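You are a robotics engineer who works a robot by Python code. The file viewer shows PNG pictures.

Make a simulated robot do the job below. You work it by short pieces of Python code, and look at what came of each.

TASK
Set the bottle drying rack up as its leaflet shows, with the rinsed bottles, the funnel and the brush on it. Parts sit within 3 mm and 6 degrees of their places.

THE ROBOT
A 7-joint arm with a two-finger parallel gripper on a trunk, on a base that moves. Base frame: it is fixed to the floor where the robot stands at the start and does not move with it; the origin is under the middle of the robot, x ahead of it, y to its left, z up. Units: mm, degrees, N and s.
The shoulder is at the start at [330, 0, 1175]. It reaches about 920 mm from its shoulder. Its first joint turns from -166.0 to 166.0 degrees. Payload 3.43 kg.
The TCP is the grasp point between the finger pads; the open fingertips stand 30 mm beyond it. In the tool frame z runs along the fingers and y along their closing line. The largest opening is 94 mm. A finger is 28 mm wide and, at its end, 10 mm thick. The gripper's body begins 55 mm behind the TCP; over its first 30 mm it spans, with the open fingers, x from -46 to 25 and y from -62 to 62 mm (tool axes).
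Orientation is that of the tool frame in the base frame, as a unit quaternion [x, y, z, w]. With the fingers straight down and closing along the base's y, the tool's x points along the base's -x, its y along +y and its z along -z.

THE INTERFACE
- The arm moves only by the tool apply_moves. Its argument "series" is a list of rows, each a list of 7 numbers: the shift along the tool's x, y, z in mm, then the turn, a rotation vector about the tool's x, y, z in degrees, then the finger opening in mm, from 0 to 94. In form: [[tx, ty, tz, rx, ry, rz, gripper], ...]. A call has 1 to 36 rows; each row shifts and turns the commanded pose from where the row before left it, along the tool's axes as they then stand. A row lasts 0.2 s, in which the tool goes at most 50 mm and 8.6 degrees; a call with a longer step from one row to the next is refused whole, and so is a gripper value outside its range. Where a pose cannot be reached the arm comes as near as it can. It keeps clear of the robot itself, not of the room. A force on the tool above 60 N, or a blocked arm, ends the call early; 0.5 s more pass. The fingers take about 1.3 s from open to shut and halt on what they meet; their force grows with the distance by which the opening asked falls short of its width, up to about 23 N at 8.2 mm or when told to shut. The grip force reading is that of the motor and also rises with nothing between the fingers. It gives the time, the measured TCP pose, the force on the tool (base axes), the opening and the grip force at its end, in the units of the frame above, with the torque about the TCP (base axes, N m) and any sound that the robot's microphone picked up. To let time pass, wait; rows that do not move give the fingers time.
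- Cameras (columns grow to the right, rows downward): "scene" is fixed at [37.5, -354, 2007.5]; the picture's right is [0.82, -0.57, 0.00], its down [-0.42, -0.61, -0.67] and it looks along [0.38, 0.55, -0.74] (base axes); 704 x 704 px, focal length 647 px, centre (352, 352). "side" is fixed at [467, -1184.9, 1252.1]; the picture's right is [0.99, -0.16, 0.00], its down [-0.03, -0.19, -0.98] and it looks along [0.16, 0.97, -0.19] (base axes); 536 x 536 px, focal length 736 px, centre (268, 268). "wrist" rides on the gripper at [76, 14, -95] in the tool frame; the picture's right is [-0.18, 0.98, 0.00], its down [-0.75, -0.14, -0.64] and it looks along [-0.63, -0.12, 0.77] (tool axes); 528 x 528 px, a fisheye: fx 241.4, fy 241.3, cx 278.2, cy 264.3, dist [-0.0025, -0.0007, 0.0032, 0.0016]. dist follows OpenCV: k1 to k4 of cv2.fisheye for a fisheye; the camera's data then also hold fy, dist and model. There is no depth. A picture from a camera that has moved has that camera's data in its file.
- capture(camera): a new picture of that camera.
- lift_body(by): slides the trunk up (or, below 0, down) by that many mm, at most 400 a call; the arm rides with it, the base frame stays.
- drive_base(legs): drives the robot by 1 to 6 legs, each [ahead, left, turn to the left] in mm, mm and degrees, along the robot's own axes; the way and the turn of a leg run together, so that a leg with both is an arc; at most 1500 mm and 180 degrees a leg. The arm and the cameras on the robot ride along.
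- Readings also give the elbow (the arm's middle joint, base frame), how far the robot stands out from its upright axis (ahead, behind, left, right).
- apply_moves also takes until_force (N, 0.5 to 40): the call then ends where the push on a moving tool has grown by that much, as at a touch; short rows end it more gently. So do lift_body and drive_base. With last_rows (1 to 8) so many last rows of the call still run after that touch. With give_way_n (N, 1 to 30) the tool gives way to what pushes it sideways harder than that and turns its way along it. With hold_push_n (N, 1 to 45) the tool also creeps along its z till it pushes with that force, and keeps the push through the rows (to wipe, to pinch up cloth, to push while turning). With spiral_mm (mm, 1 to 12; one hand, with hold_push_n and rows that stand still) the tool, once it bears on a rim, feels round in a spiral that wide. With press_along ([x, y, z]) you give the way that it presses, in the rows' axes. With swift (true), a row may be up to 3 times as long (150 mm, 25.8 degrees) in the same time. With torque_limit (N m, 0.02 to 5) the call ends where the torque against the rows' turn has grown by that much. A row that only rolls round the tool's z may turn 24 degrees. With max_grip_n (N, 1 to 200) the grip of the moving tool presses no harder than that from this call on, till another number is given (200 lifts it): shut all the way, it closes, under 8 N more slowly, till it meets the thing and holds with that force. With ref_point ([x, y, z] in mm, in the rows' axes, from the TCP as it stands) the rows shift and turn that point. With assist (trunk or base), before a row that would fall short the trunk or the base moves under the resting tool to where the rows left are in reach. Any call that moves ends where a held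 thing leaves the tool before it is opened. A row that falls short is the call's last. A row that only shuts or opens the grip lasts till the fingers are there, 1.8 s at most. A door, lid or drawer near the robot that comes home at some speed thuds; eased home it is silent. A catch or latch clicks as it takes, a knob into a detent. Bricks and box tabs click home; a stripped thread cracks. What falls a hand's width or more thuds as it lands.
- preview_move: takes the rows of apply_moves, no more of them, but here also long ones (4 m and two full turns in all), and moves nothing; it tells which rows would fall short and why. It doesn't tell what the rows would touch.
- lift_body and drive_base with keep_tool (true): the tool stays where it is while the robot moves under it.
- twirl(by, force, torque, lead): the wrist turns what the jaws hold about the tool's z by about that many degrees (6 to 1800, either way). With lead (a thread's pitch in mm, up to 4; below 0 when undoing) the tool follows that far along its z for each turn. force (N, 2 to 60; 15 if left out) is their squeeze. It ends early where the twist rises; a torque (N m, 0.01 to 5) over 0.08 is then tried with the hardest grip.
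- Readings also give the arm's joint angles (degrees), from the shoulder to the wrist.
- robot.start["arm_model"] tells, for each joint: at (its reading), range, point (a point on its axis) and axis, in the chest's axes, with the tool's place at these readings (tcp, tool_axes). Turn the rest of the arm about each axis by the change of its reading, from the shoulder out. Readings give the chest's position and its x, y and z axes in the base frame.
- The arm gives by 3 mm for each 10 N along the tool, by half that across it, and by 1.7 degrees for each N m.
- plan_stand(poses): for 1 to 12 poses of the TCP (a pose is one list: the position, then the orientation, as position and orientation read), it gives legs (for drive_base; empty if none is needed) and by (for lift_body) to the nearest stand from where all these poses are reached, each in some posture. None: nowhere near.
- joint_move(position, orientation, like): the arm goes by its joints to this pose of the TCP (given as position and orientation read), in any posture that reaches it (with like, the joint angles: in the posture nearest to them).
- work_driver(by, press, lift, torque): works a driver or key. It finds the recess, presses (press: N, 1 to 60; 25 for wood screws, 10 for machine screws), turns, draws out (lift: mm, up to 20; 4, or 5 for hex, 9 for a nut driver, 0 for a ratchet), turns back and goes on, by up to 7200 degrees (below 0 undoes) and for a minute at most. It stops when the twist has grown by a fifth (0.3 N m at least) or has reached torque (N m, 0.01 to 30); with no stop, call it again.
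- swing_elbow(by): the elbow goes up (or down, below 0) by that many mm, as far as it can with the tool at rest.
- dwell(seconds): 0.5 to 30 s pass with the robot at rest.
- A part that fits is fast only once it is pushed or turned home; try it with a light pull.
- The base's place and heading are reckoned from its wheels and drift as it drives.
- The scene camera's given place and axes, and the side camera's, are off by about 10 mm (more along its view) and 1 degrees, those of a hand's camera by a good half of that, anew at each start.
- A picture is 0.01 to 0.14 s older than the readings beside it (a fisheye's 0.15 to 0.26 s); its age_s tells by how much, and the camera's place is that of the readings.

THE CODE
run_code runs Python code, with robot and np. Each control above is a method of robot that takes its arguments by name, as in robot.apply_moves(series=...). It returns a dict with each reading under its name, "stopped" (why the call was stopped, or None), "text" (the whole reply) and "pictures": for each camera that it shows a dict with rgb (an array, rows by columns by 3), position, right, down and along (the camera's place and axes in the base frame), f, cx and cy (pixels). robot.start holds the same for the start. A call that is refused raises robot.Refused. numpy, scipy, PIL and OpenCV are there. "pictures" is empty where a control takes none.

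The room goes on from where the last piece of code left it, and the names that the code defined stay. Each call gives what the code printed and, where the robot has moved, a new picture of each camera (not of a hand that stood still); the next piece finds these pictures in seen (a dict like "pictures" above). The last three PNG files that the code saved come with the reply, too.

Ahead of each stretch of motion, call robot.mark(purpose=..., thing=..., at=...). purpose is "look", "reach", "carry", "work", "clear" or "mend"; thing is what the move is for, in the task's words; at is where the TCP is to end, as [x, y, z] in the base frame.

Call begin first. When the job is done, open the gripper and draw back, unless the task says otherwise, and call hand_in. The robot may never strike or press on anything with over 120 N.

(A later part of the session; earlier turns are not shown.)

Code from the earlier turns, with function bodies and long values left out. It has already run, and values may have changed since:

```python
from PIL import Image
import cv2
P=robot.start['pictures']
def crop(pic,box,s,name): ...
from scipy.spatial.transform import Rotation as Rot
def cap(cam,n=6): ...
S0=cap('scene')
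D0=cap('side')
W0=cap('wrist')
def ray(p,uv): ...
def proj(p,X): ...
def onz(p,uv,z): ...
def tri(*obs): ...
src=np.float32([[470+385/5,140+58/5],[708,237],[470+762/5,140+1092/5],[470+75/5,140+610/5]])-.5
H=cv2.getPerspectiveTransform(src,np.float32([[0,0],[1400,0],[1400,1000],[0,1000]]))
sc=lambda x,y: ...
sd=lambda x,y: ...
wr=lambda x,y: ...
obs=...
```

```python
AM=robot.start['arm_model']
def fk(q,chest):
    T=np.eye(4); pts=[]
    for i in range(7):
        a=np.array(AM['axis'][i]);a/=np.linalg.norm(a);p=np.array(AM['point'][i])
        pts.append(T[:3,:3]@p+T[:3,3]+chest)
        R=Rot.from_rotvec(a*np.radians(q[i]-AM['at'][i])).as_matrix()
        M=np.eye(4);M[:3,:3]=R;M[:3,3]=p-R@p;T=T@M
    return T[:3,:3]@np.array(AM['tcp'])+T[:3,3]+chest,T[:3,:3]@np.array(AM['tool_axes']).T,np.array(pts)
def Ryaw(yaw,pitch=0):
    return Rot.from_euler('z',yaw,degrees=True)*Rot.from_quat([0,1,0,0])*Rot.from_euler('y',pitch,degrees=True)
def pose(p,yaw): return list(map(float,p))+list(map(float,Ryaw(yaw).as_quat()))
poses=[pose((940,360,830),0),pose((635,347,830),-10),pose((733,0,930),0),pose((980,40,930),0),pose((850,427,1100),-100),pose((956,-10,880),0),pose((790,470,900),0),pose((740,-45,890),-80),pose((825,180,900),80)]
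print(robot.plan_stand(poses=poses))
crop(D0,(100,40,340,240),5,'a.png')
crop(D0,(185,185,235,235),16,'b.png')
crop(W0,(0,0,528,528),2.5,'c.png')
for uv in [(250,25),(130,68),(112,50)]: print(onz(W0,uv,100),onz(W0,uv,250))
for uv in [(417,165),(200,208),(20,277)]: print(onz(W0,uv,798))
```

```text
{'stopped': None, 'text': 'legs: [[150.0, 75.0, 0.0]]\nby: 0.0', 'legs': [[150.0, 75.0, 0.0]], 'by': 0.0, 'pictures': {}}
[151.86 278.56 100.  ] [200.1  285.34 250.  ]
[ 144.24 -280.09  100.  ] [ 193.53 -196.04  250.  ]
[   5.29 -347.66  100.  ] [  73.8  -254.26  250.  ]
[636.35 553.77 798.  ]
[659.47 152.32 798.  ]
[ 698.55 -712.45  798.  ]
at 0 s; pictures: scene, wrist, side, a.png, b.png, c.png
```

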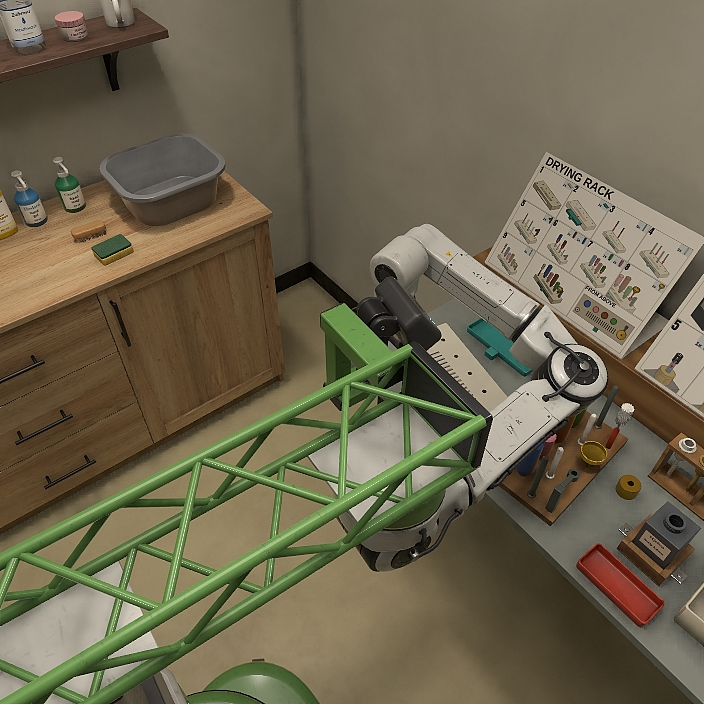

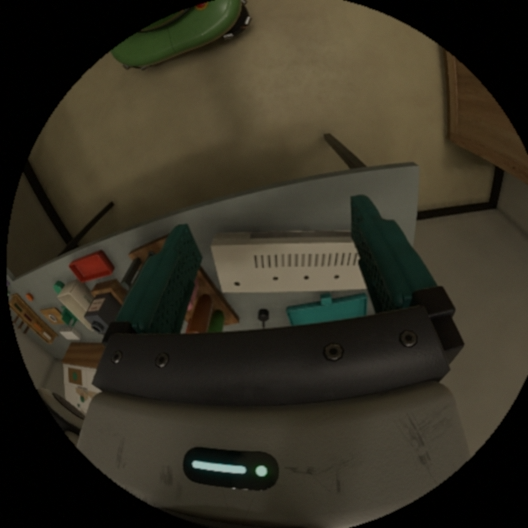

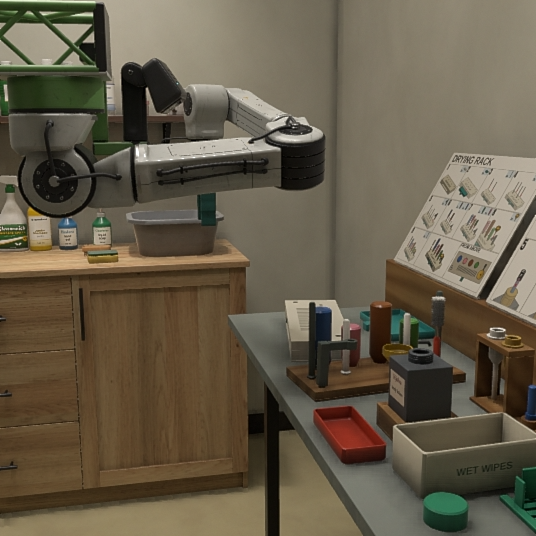

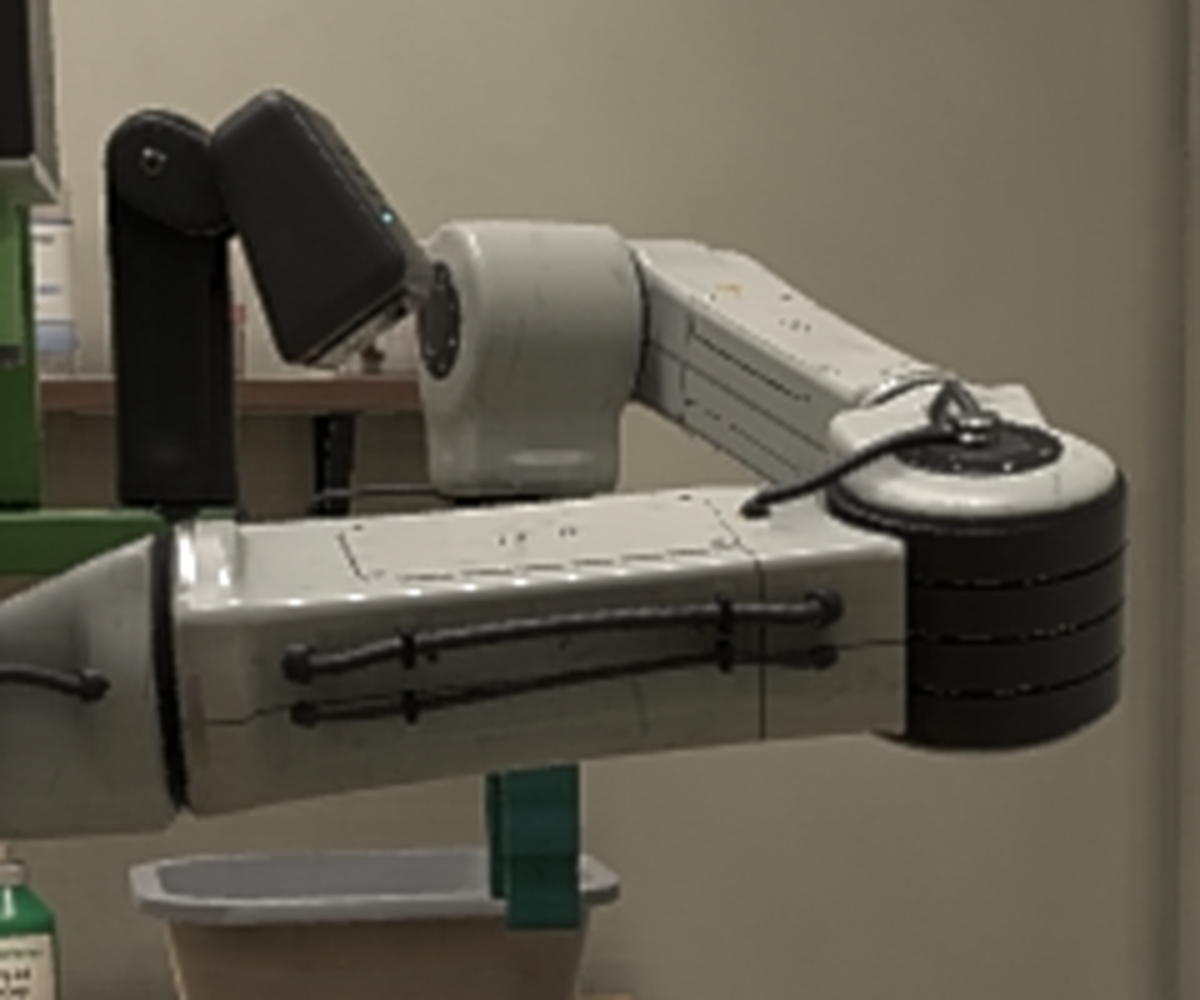

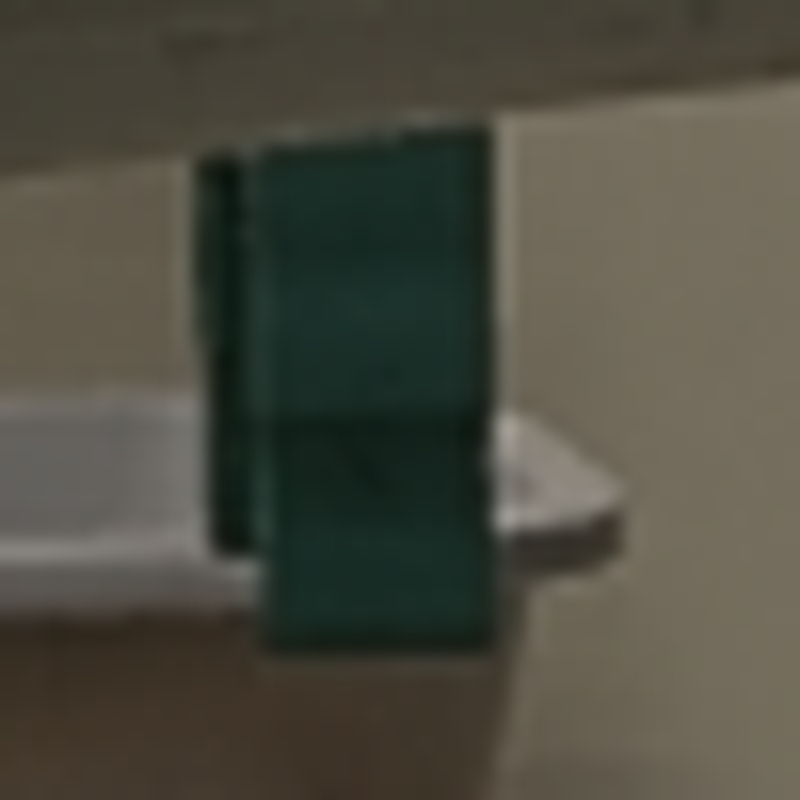

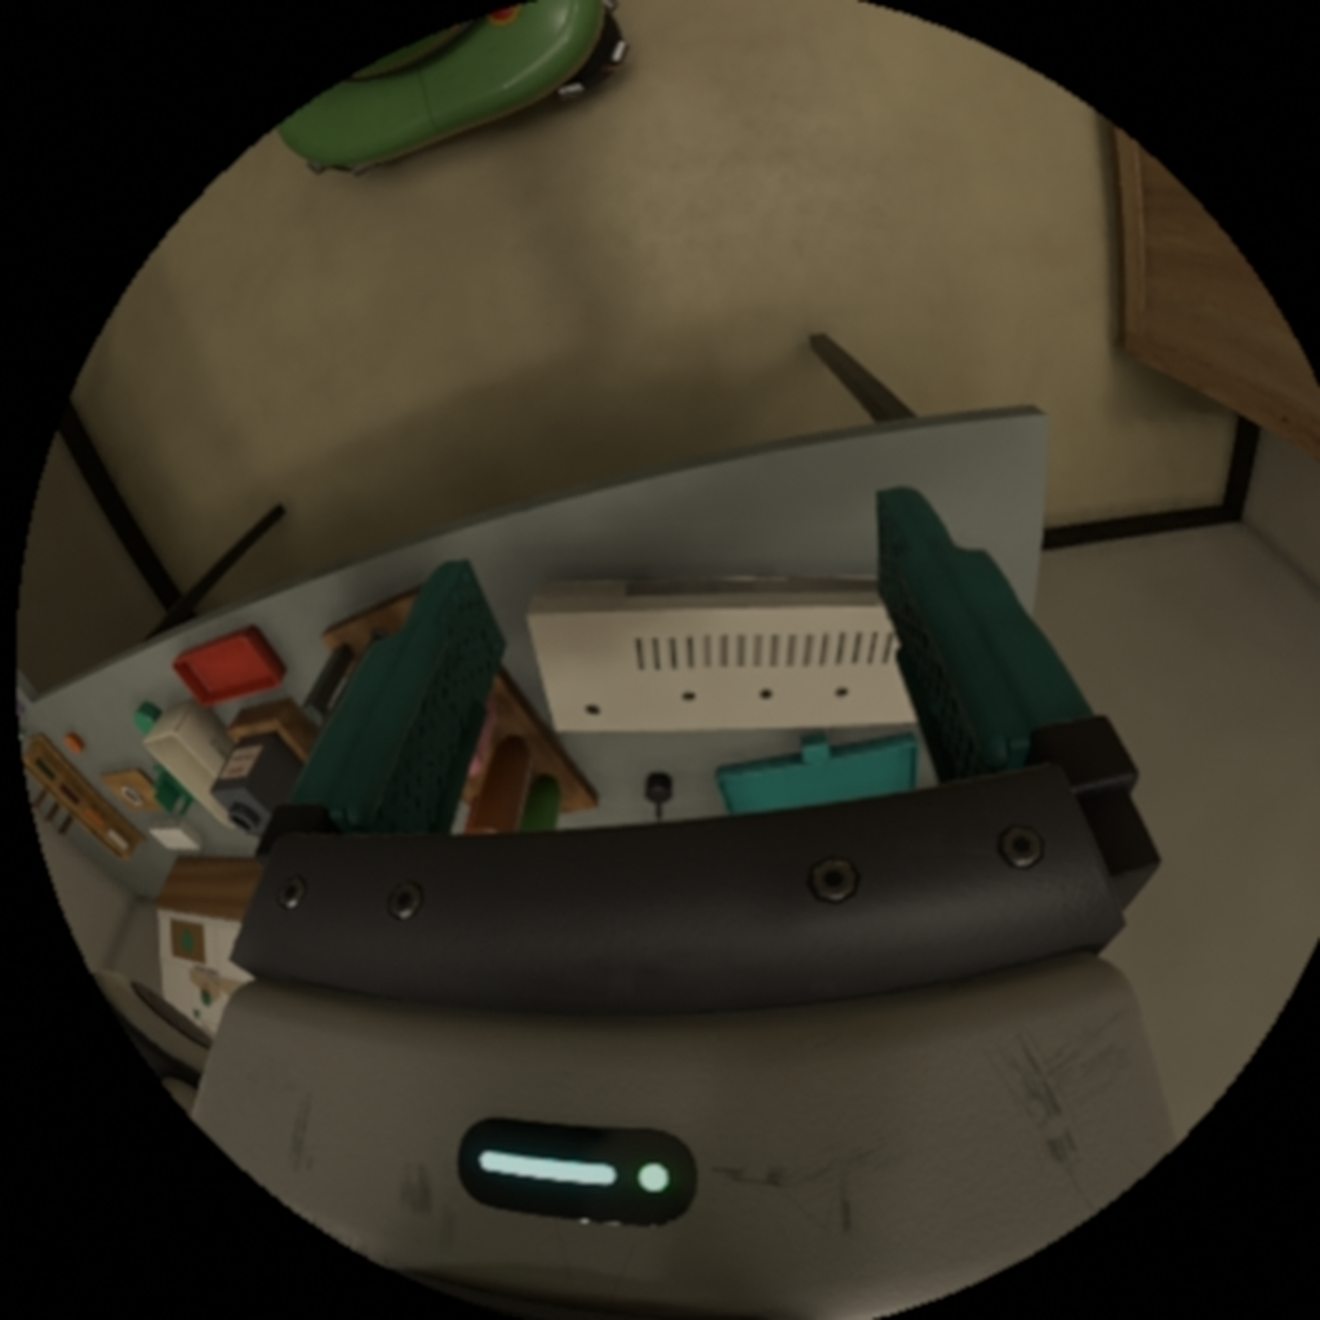

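```python
print(tri((S0,np.array([405,310])),(D0,np.array([163,85]))))
ST=dict(robot.start)
def cur(): return np.array(ST['position'],float),Rot.from_quat(ST['orientation'])
def rows_from(p0,R0,seq):
    rows=[]
    for p,R,w in seq:
        p=np.array(p,float)
        rows.append([float(v) for v in list(R0.inv().apply(p-p0))+list((R0.inv()*R).as_rotvec(degrees=True))+[w]])
        p0,R0=p,R
    return rows
off=np.array([110,30,0])
route=[((940,360,900),0),((940,360,830),0),((940,360,900),0),((635,347,900),-10),((635,347,832),-10),((745,327,832),-10),((740,300,1020),0),((733,0,1020),9),((733,0,930),9),((733,0,1100),9),((850,427,1100),9),((980,40,1000),9),((740,-45,900),-100),((740,-45,900),-171),((825,180,1000),-10),((725,70,1100),9),((850,427,1120),-100),((956,-10,900),-80),((790,470,1100),-100),((790,470,1000),-10)]
p0,R0=cur()
for part in (route[:10],route[10:]):
    r=robot.preview_move(series=rows_from(p0,R0,[(np.array(p)-off,Ryaw(y),50) for p,y in part]))
    print(r['text'])
```

```text
(array([ 502.43,  184.06, 1322.35]), [array([-1.6,  1.6]), array([ 1.6, -1. ])])
every row is in reach
every row is in reach
at 0 s; pictures: scene, wrist, side
```

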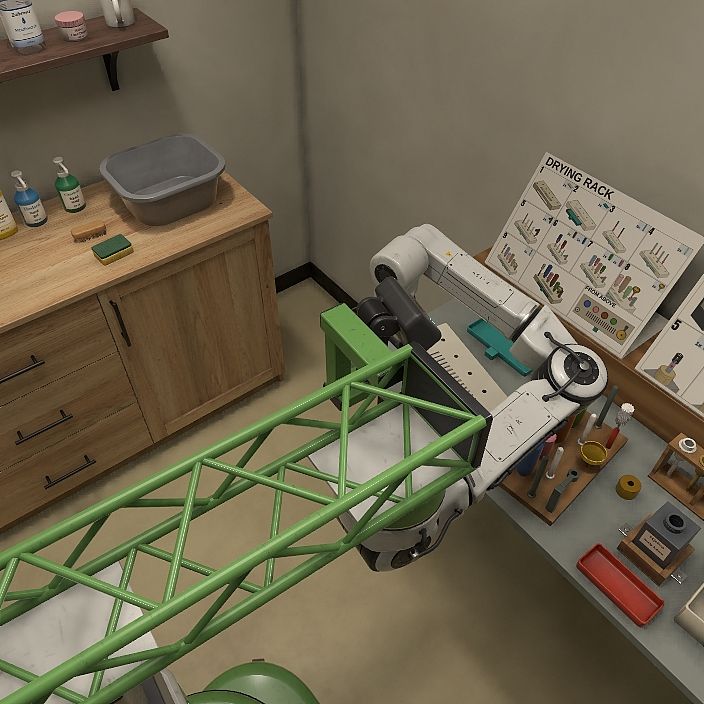

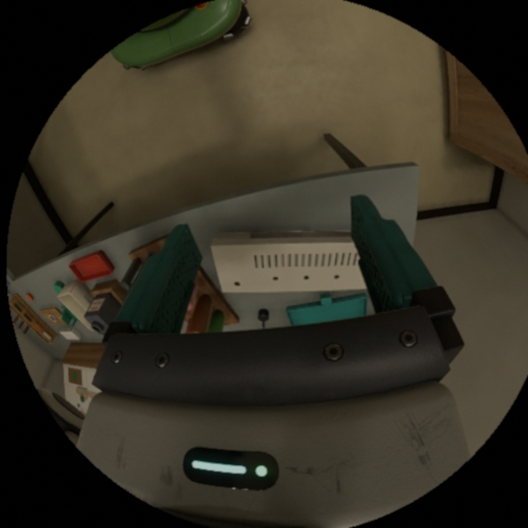

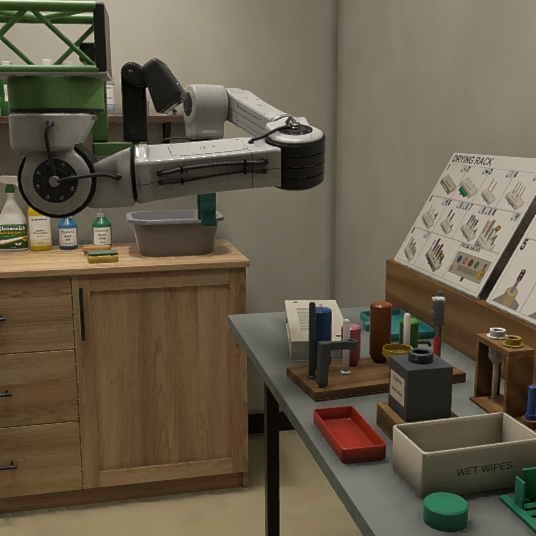

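```python
def upd(r,show=True):
    ST.update({k:v for k,v in r.items() if k!='pictures'})
    if show:
        skip=('elbow','stands out','chest','trunk travel','robot x')
        print(' | '.join(l for l in r['text'].split('\n') if not l.startswith(skip)))
    return r
V={}
def cap(cam,n=4):
    ps=[robot.capture(camera=cam)['pictures'][cam] for i in range(n)]
    p=dict(ps[-1]); p['rgb']=np.clip(np.mean([q['rgb'].astype(float) for q in ps],0)+.5,0,255).astype(np.uint8)
    return p
def snap(n):
    for c,k in (('scene','S'),('side','D'),('wrist','W')):
        p=cap(c); p['tcp']=np.array(ST['position'],float); p['quat']=np.array(ST['orientation'],float); p['width']=ST['width']; p['cam']=k
        V[k+str(n)]=p
for k,p in (('S',S0),('D',D0),('W',W0)):
    p['tcp']=np.array(ST['position'],float); p['quat']=np.array(ST['orientation'],float); p['width']=ST['width']; p['cam']=k; V[k+'0']=p
robot.mark(purpose='reach',thing='drip tray',at=[686,343,1089])
r=robot.drive_base(legs=[[110,30,0]]); upd(r,False); print(r['text'])
snap(1)
crop(V['W1'],(110,130,430,350),4.5,'a.png')
print({k:v for k,v in V['W1'].items() if k!='rgb'})
```

```text
time_s: 1.7
position: [685.2, 345.5, 1090.0]
orientation: [-0.001, 1.0, 0.0, 0.0]
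ft_force: [-0.8, -0.6, 0.6]
wrist_torque: [0.01, 0.01, 0.03]
width: 93.9
finger_force: 0.0
joint angles: [2.2, 92.3, -72.6, 109.1, -81.8, 105.6, -71.6]
elbow: [811.8, 54.9, 1201.8]
trunk travel left (down, up): [-370.0, 240.0]
robot x, y, heading: [111.5, 32.7, 0.0]
stands out: [767.0, 450.0, 379.0, 323.0]
chest position: [440.8, 31.3, 1175.0]
chest axes: [[1.0, 0.0015, -0.0003], [-0.0015, 1.0, -0.0001], [0.0003, 0.0001, 1.0]]
{'position': array([ 608.1,  360.3, 1184.6]), 'right': array([ 0.18,  0.98, -0.  ]), 'down': array([ 0.75, -0.14,  0.64]), 'along': array([ 0.63, -0.12, -0.77]), 'f': 241.4, 'cx': 278.2, 'cy': 264.3, 'fy': 241.3, 'dist': array([-0., -0.,  0.,  0.]), 'model': 'fisheye', 'age_s': 0.209, 'tcp': array([ 685.2,  345.5, 1090. ]), 'quat': array([-0.,  1.,  0.,  0.]), 'width': 93.9, 'cam': 'W'}
at 2 s; pictures: scene, wrist, side, a.png
```

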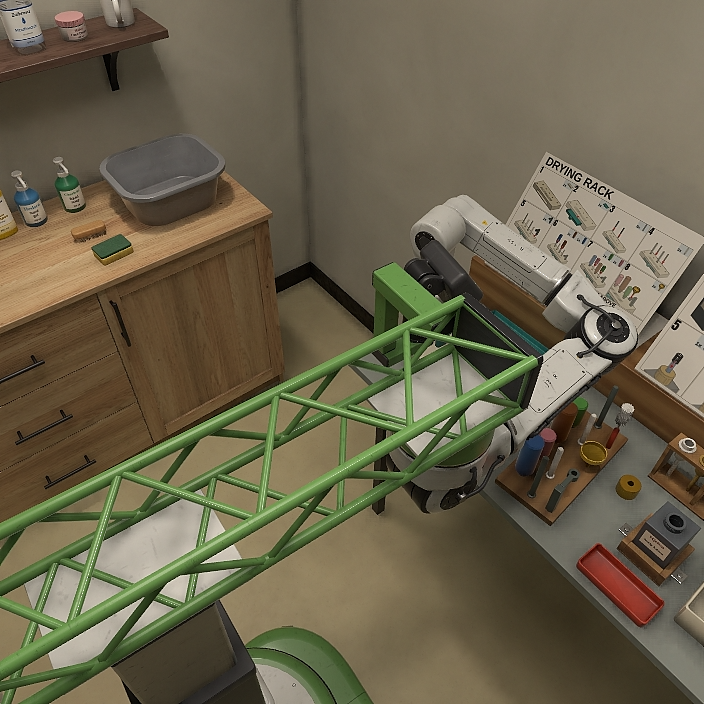

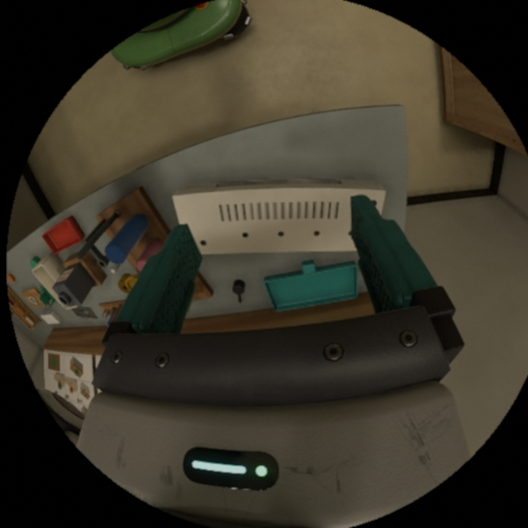

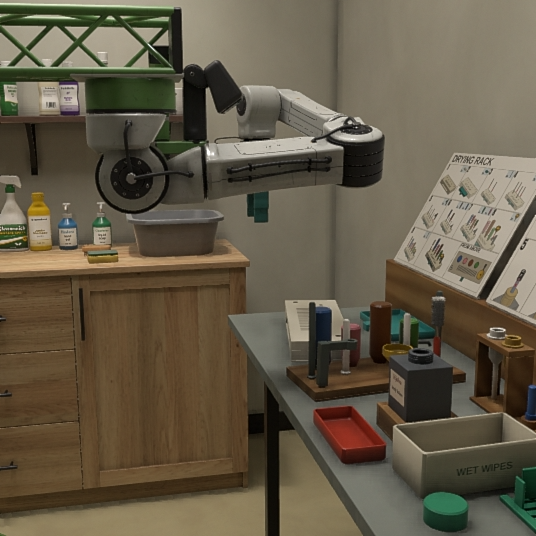

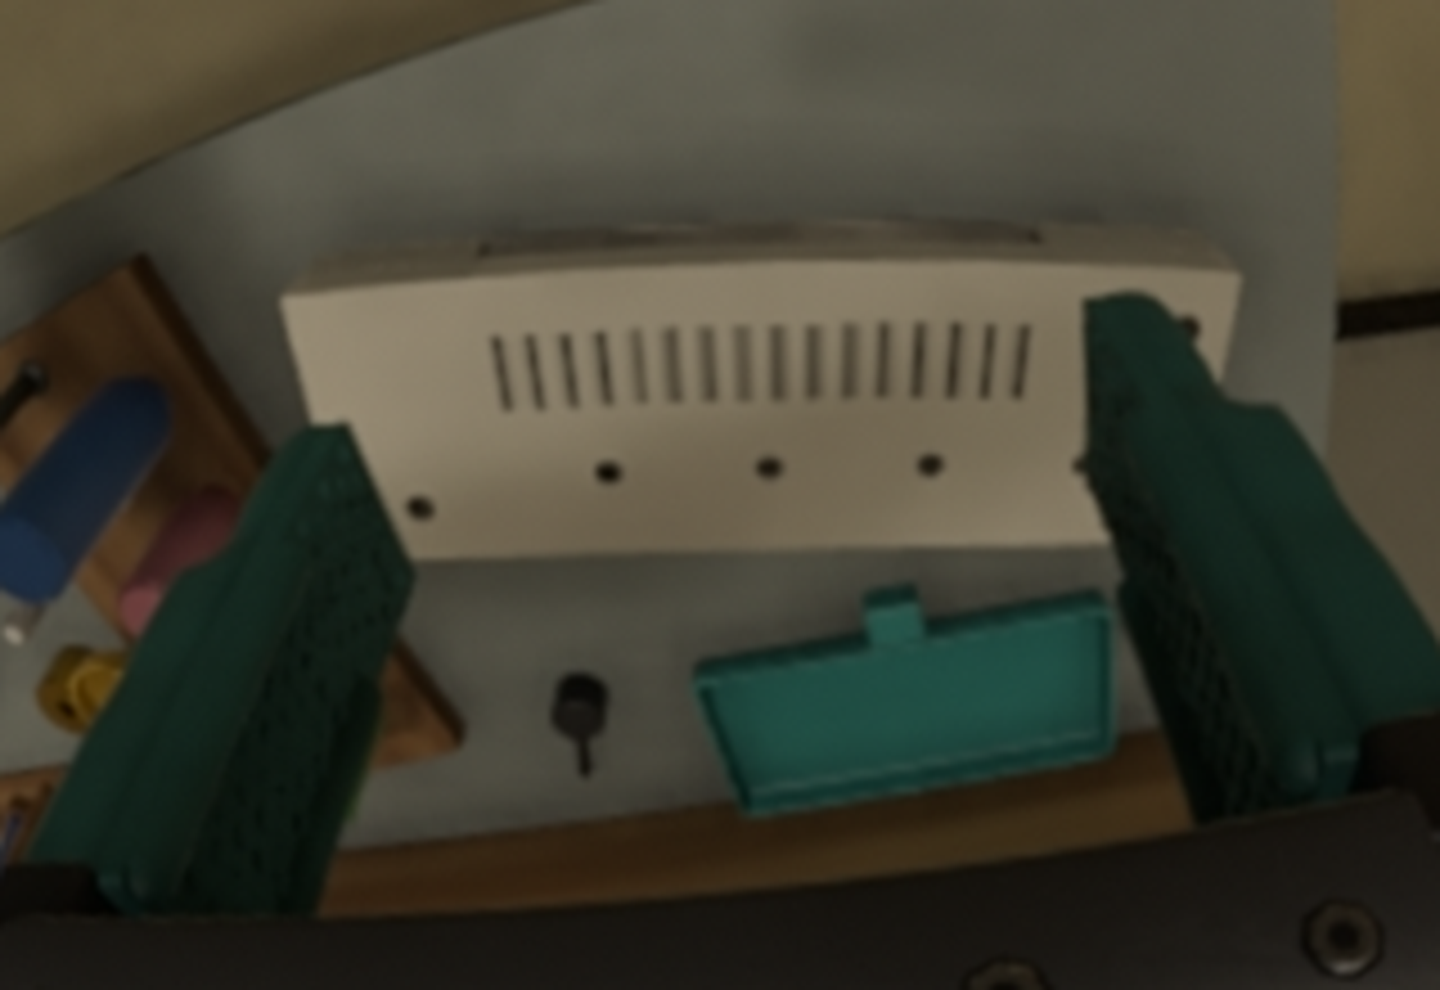

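```python
print(robot.capture(camera='wrist')['text'])
w1=lambda x,y:(V['W1'],np.array([110+x/4.5,130+y/4.5]))
print('tab',onz(*w1(896,622),815),'tray corners',[onz(*w1(*q),815) for q in [(696,675),(1110,600),(1112,752),(748,816)]])
from scipy.interpolate import PchipInterpolator
def estpose(n):
    p=V['W'+str(n)]; R=Rot.from_quat(p['quat'])
    return (p['tcp']+p['position']-R.apply([76,14.3,-95]))/2
CMD={'p':estpose(1),'yaw':0.0,'w':94.0}
print(CMD)
def smooth_path(pts,r=40):
    # pts: list of 3-vectors; corners rounded by quadratic blends. returns dense points and the waypoint parameter
    pts=[np.array(p,float) for p in pts]; out=[pts[0]];par=[0.]
    n=len(pts); rs=r if hasattr(r,'__len__') else [r]*(n-2)
    for i in range(1,n-1):
        a,b,c=pts[i-1],pts[i],pts[i+1]; la=np.linalg.norm(b-a);lc=np.linalg.norm(c-b)
        ra=min(rs[i-1],la*(0.5 if i>1 else 1));rc=min(rs[i-1],lc*(0.5 if i<n-2 else 1))
        for t in np.linspace(0,1,15):
            out.append((1-t)**2*(b+(a-b)*ra/la)+2*t*(1-t)*b+t*t*(b+(c-b)*rc/lc))
            par.append((1-t)**2*(i-ra/la)+2*t*(1-t)*i+t*t*(i+rc/lc))
    out.append(pts[-1]);par.append(n-1.)
    return np.array(out),np.array(par)
def plan(wps,r=40,v=38,w=7.5):
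    # wps: (pos, yaw, width); None keeps the value before
    P=[CMD['p']];Y=[CMD['yaw']];G=[CMD['w']]
    for p,y,g in wps:
        P.append(np.array(p,float));Y.append(Y[-1] if y is None else y);G.append(G[-1] if g is None else g)
    pts,par=smooth_path(P,r); ys=np.interp(par,range(len(P)),Y); gs=np.interp(par,range(len(P)),G)
    dt=np.maximum(np.linalg.norm(np.diff(pts,axis=0),axis=1)/v,np.abs(np.diff(ys))/w)+1e-9
    T=np.r_[0,np.cumsum(dt)]; n=1
    while True:
        k=np.arange(n); prof=np.minimum(1,np.minimum((k+1)*0.4,(n-k)*0.35))
        if prof.sum()>=T[-1]: break
        n+=1
    s=np.cumsum(prof)/prof.sum()*T[-1]
    return [(np.array([np.interp(t,T,pts[:,j]) for j in range(3)]),float(np.interp(t,T,ys)),float(np.interp(t,T,gs))) for t in s]
def run(seq,show=True,**kw):
    rows=rows_from(CMD['p'],Ryaw(CMD['yaw']),[(p,Ryaw(y),g) for p,y,g in seq])
    r=robot.apply_moves(series=rows,**kw); upd(r,show)
    CMD.update(p=np.array(seq[-1][0],float),yaw=seq[-1][1],w=seq[-1][2])
    e=(cur()[1]*Ryaw(CMD['yaw']).inv()).as_rotvec(degrees=True)
    print('cmd',CMD['p'],CMD['yaw'],'err',cur()[0]-CMD['p'],e,'stopped',r['stopped'])
    return r
def go(wps,r=40,v=38,w=7.5,**kw):
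    seq=plan(wps,r,v,w)
    t=robot.preview_move(series=rows_from(CMD['p'],Ryaw(CMD['yaw']),[(p,Ryaw(y),g) for p,y,g in seq]))['text']
    if 'every row is in reach' not in t: raise Exception(t)
    return run(seq,**kw)
robot.mark(purpose='reach',thing='drip tray',at=[765,350,965])
go([((765,350,965),0,60)])
snap(2); print(estpose(2))
crop(V['W2'],(60,100,480,350),3.5,'a.png')
```

```text
taken
tab [933.43 363.53 815.  ] tray corners [array([949.12, 267.54, 815.  ]), array([938.65, 463.14, 815.  ]), array([1045.12,  468.54,  815.  ]), array([1056.83,  271.78,  815.  ])]
{'p': array([ 684.66,  345.83, 1089.8 ]), 'yaw': 0.0, 'w': 94.0}
time_s: 3.9 | position: [765.4, 348.3, 965.3] | orientation: [-0.001, 1.0, 0.001, 0.002] | ft_force: [-0.6, 0.4, 0.6] | wrist_torque: [-0.03, -0.02, 0.03] | width: 60.0 | finger_force: 0.1 | joint angles: [7.5, 89.2, -89.1, 101.1, -90.8, 91.0, -86.5] | joints allow a turn about the tool's z of: [260.0, -80.0]
cmd [765. 350. 965.] 0.0 err [ 0.4 -1.7  0.3] [ 0.11 -0.23  0.11] stopped None
[764.7  348.77 965.69]
at 4 s; pictures: scene, wrist, side, a.png
```

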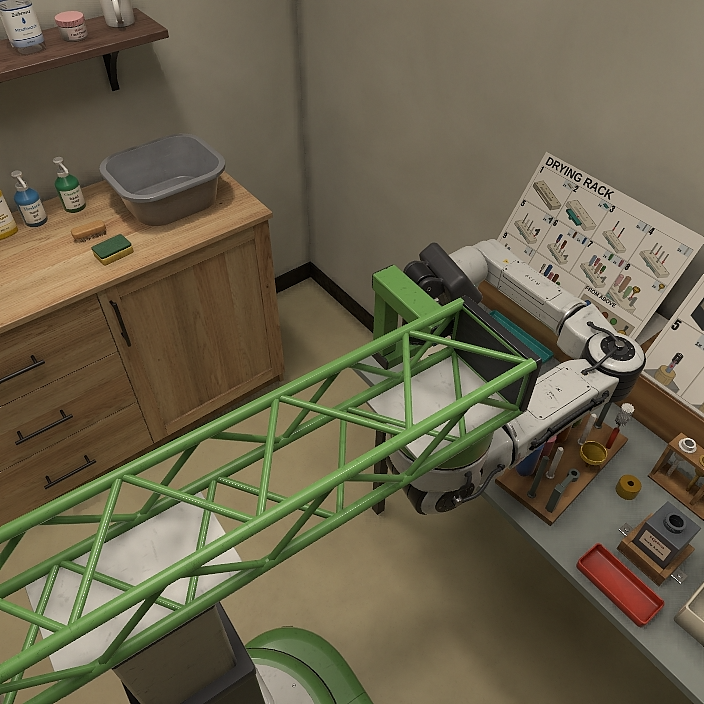

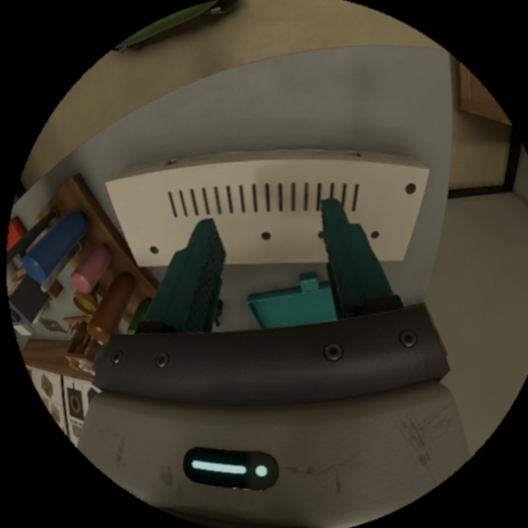

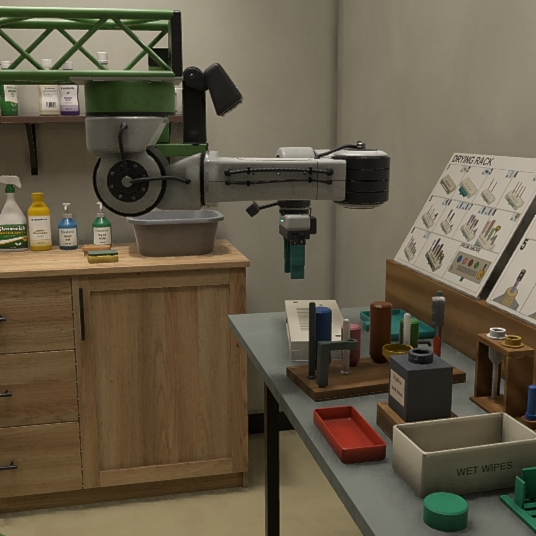

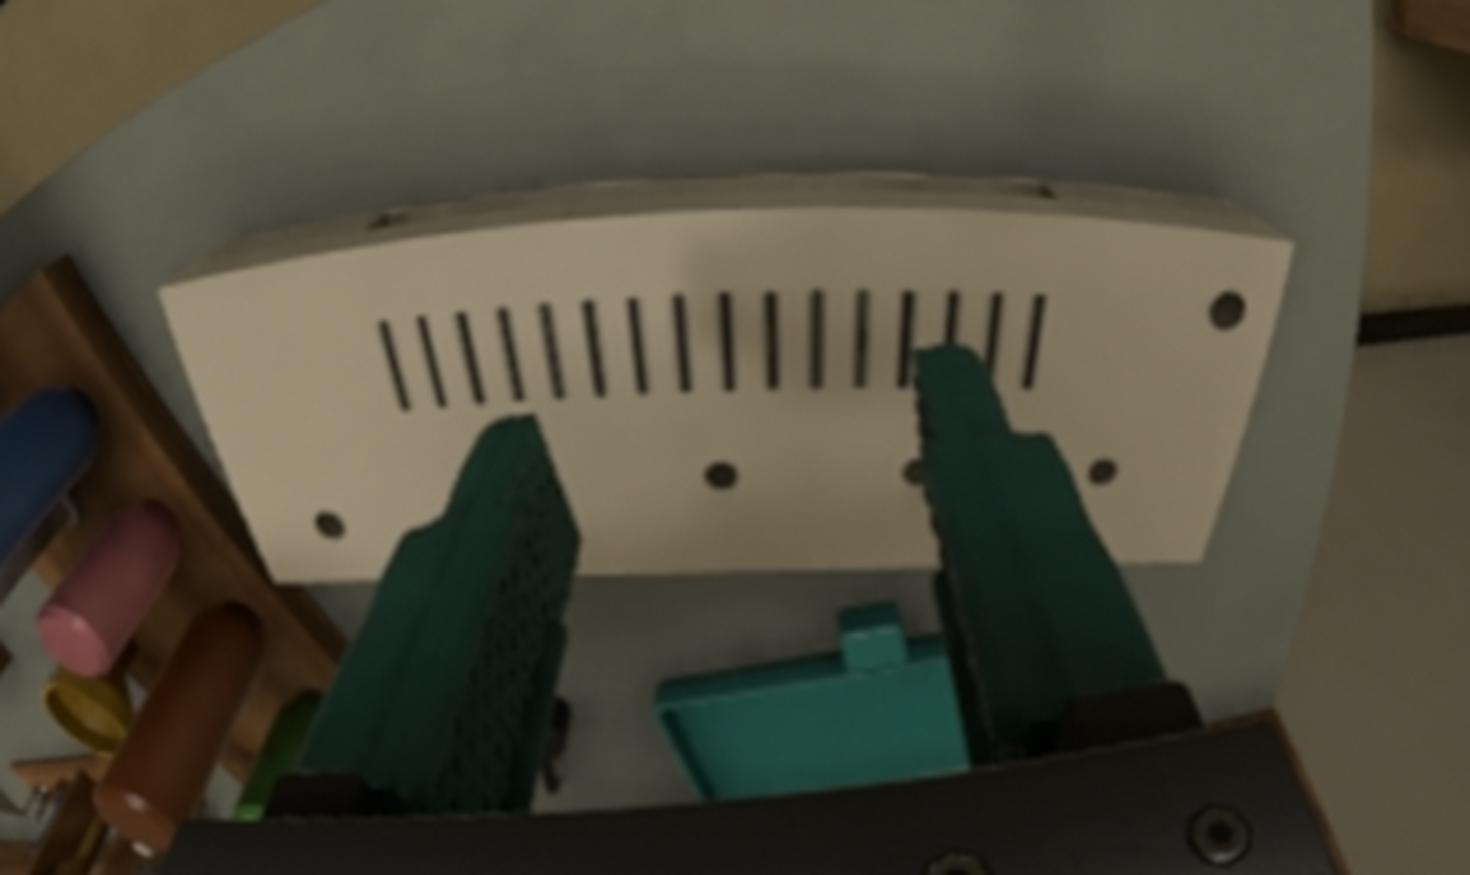

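```python
robot.mark(purpose='reach',thing='drip tray',at=[922,363,885])
go([((922,363,885),3,50)]); print(ST['elbow'],ST['chest position'])
snap(3); print(estpose(3))
crop(V['W3'],(60,20,480,350),3.5,'a.png')
crop(V['D3'],(330,230,460,360),9,'b.png')
```

```text
time_s: 5.7 | position: [924.2, 361.8, 884.8] | orientation: [-0.027, 1.0, -0.002, 0.0] | ft_force: [0.6, 0.1, 0.4] | wrist_torque: [0.01, -0.02, 0.0] | width: 50.8 | finger_force: 0.1 | joint angles: [2.4, 83.6, -93.6, 66.9, -94.5, 84.1, -118.0] | joints allow a turn about the tool's z of: [290.0, -50.0]
cmd [922. 363. 885.] 3.0 err [ 2.2 -1.2 -0.2] [-0.23 -0.01  0.09] stopped None
[810.6, 52.9, 1126.4] [440.0, 32.1, 1169.5]
[923.99 361.92 884.92]
at 6 s; pictures: scene, wrist, side, a.png, b.png
```

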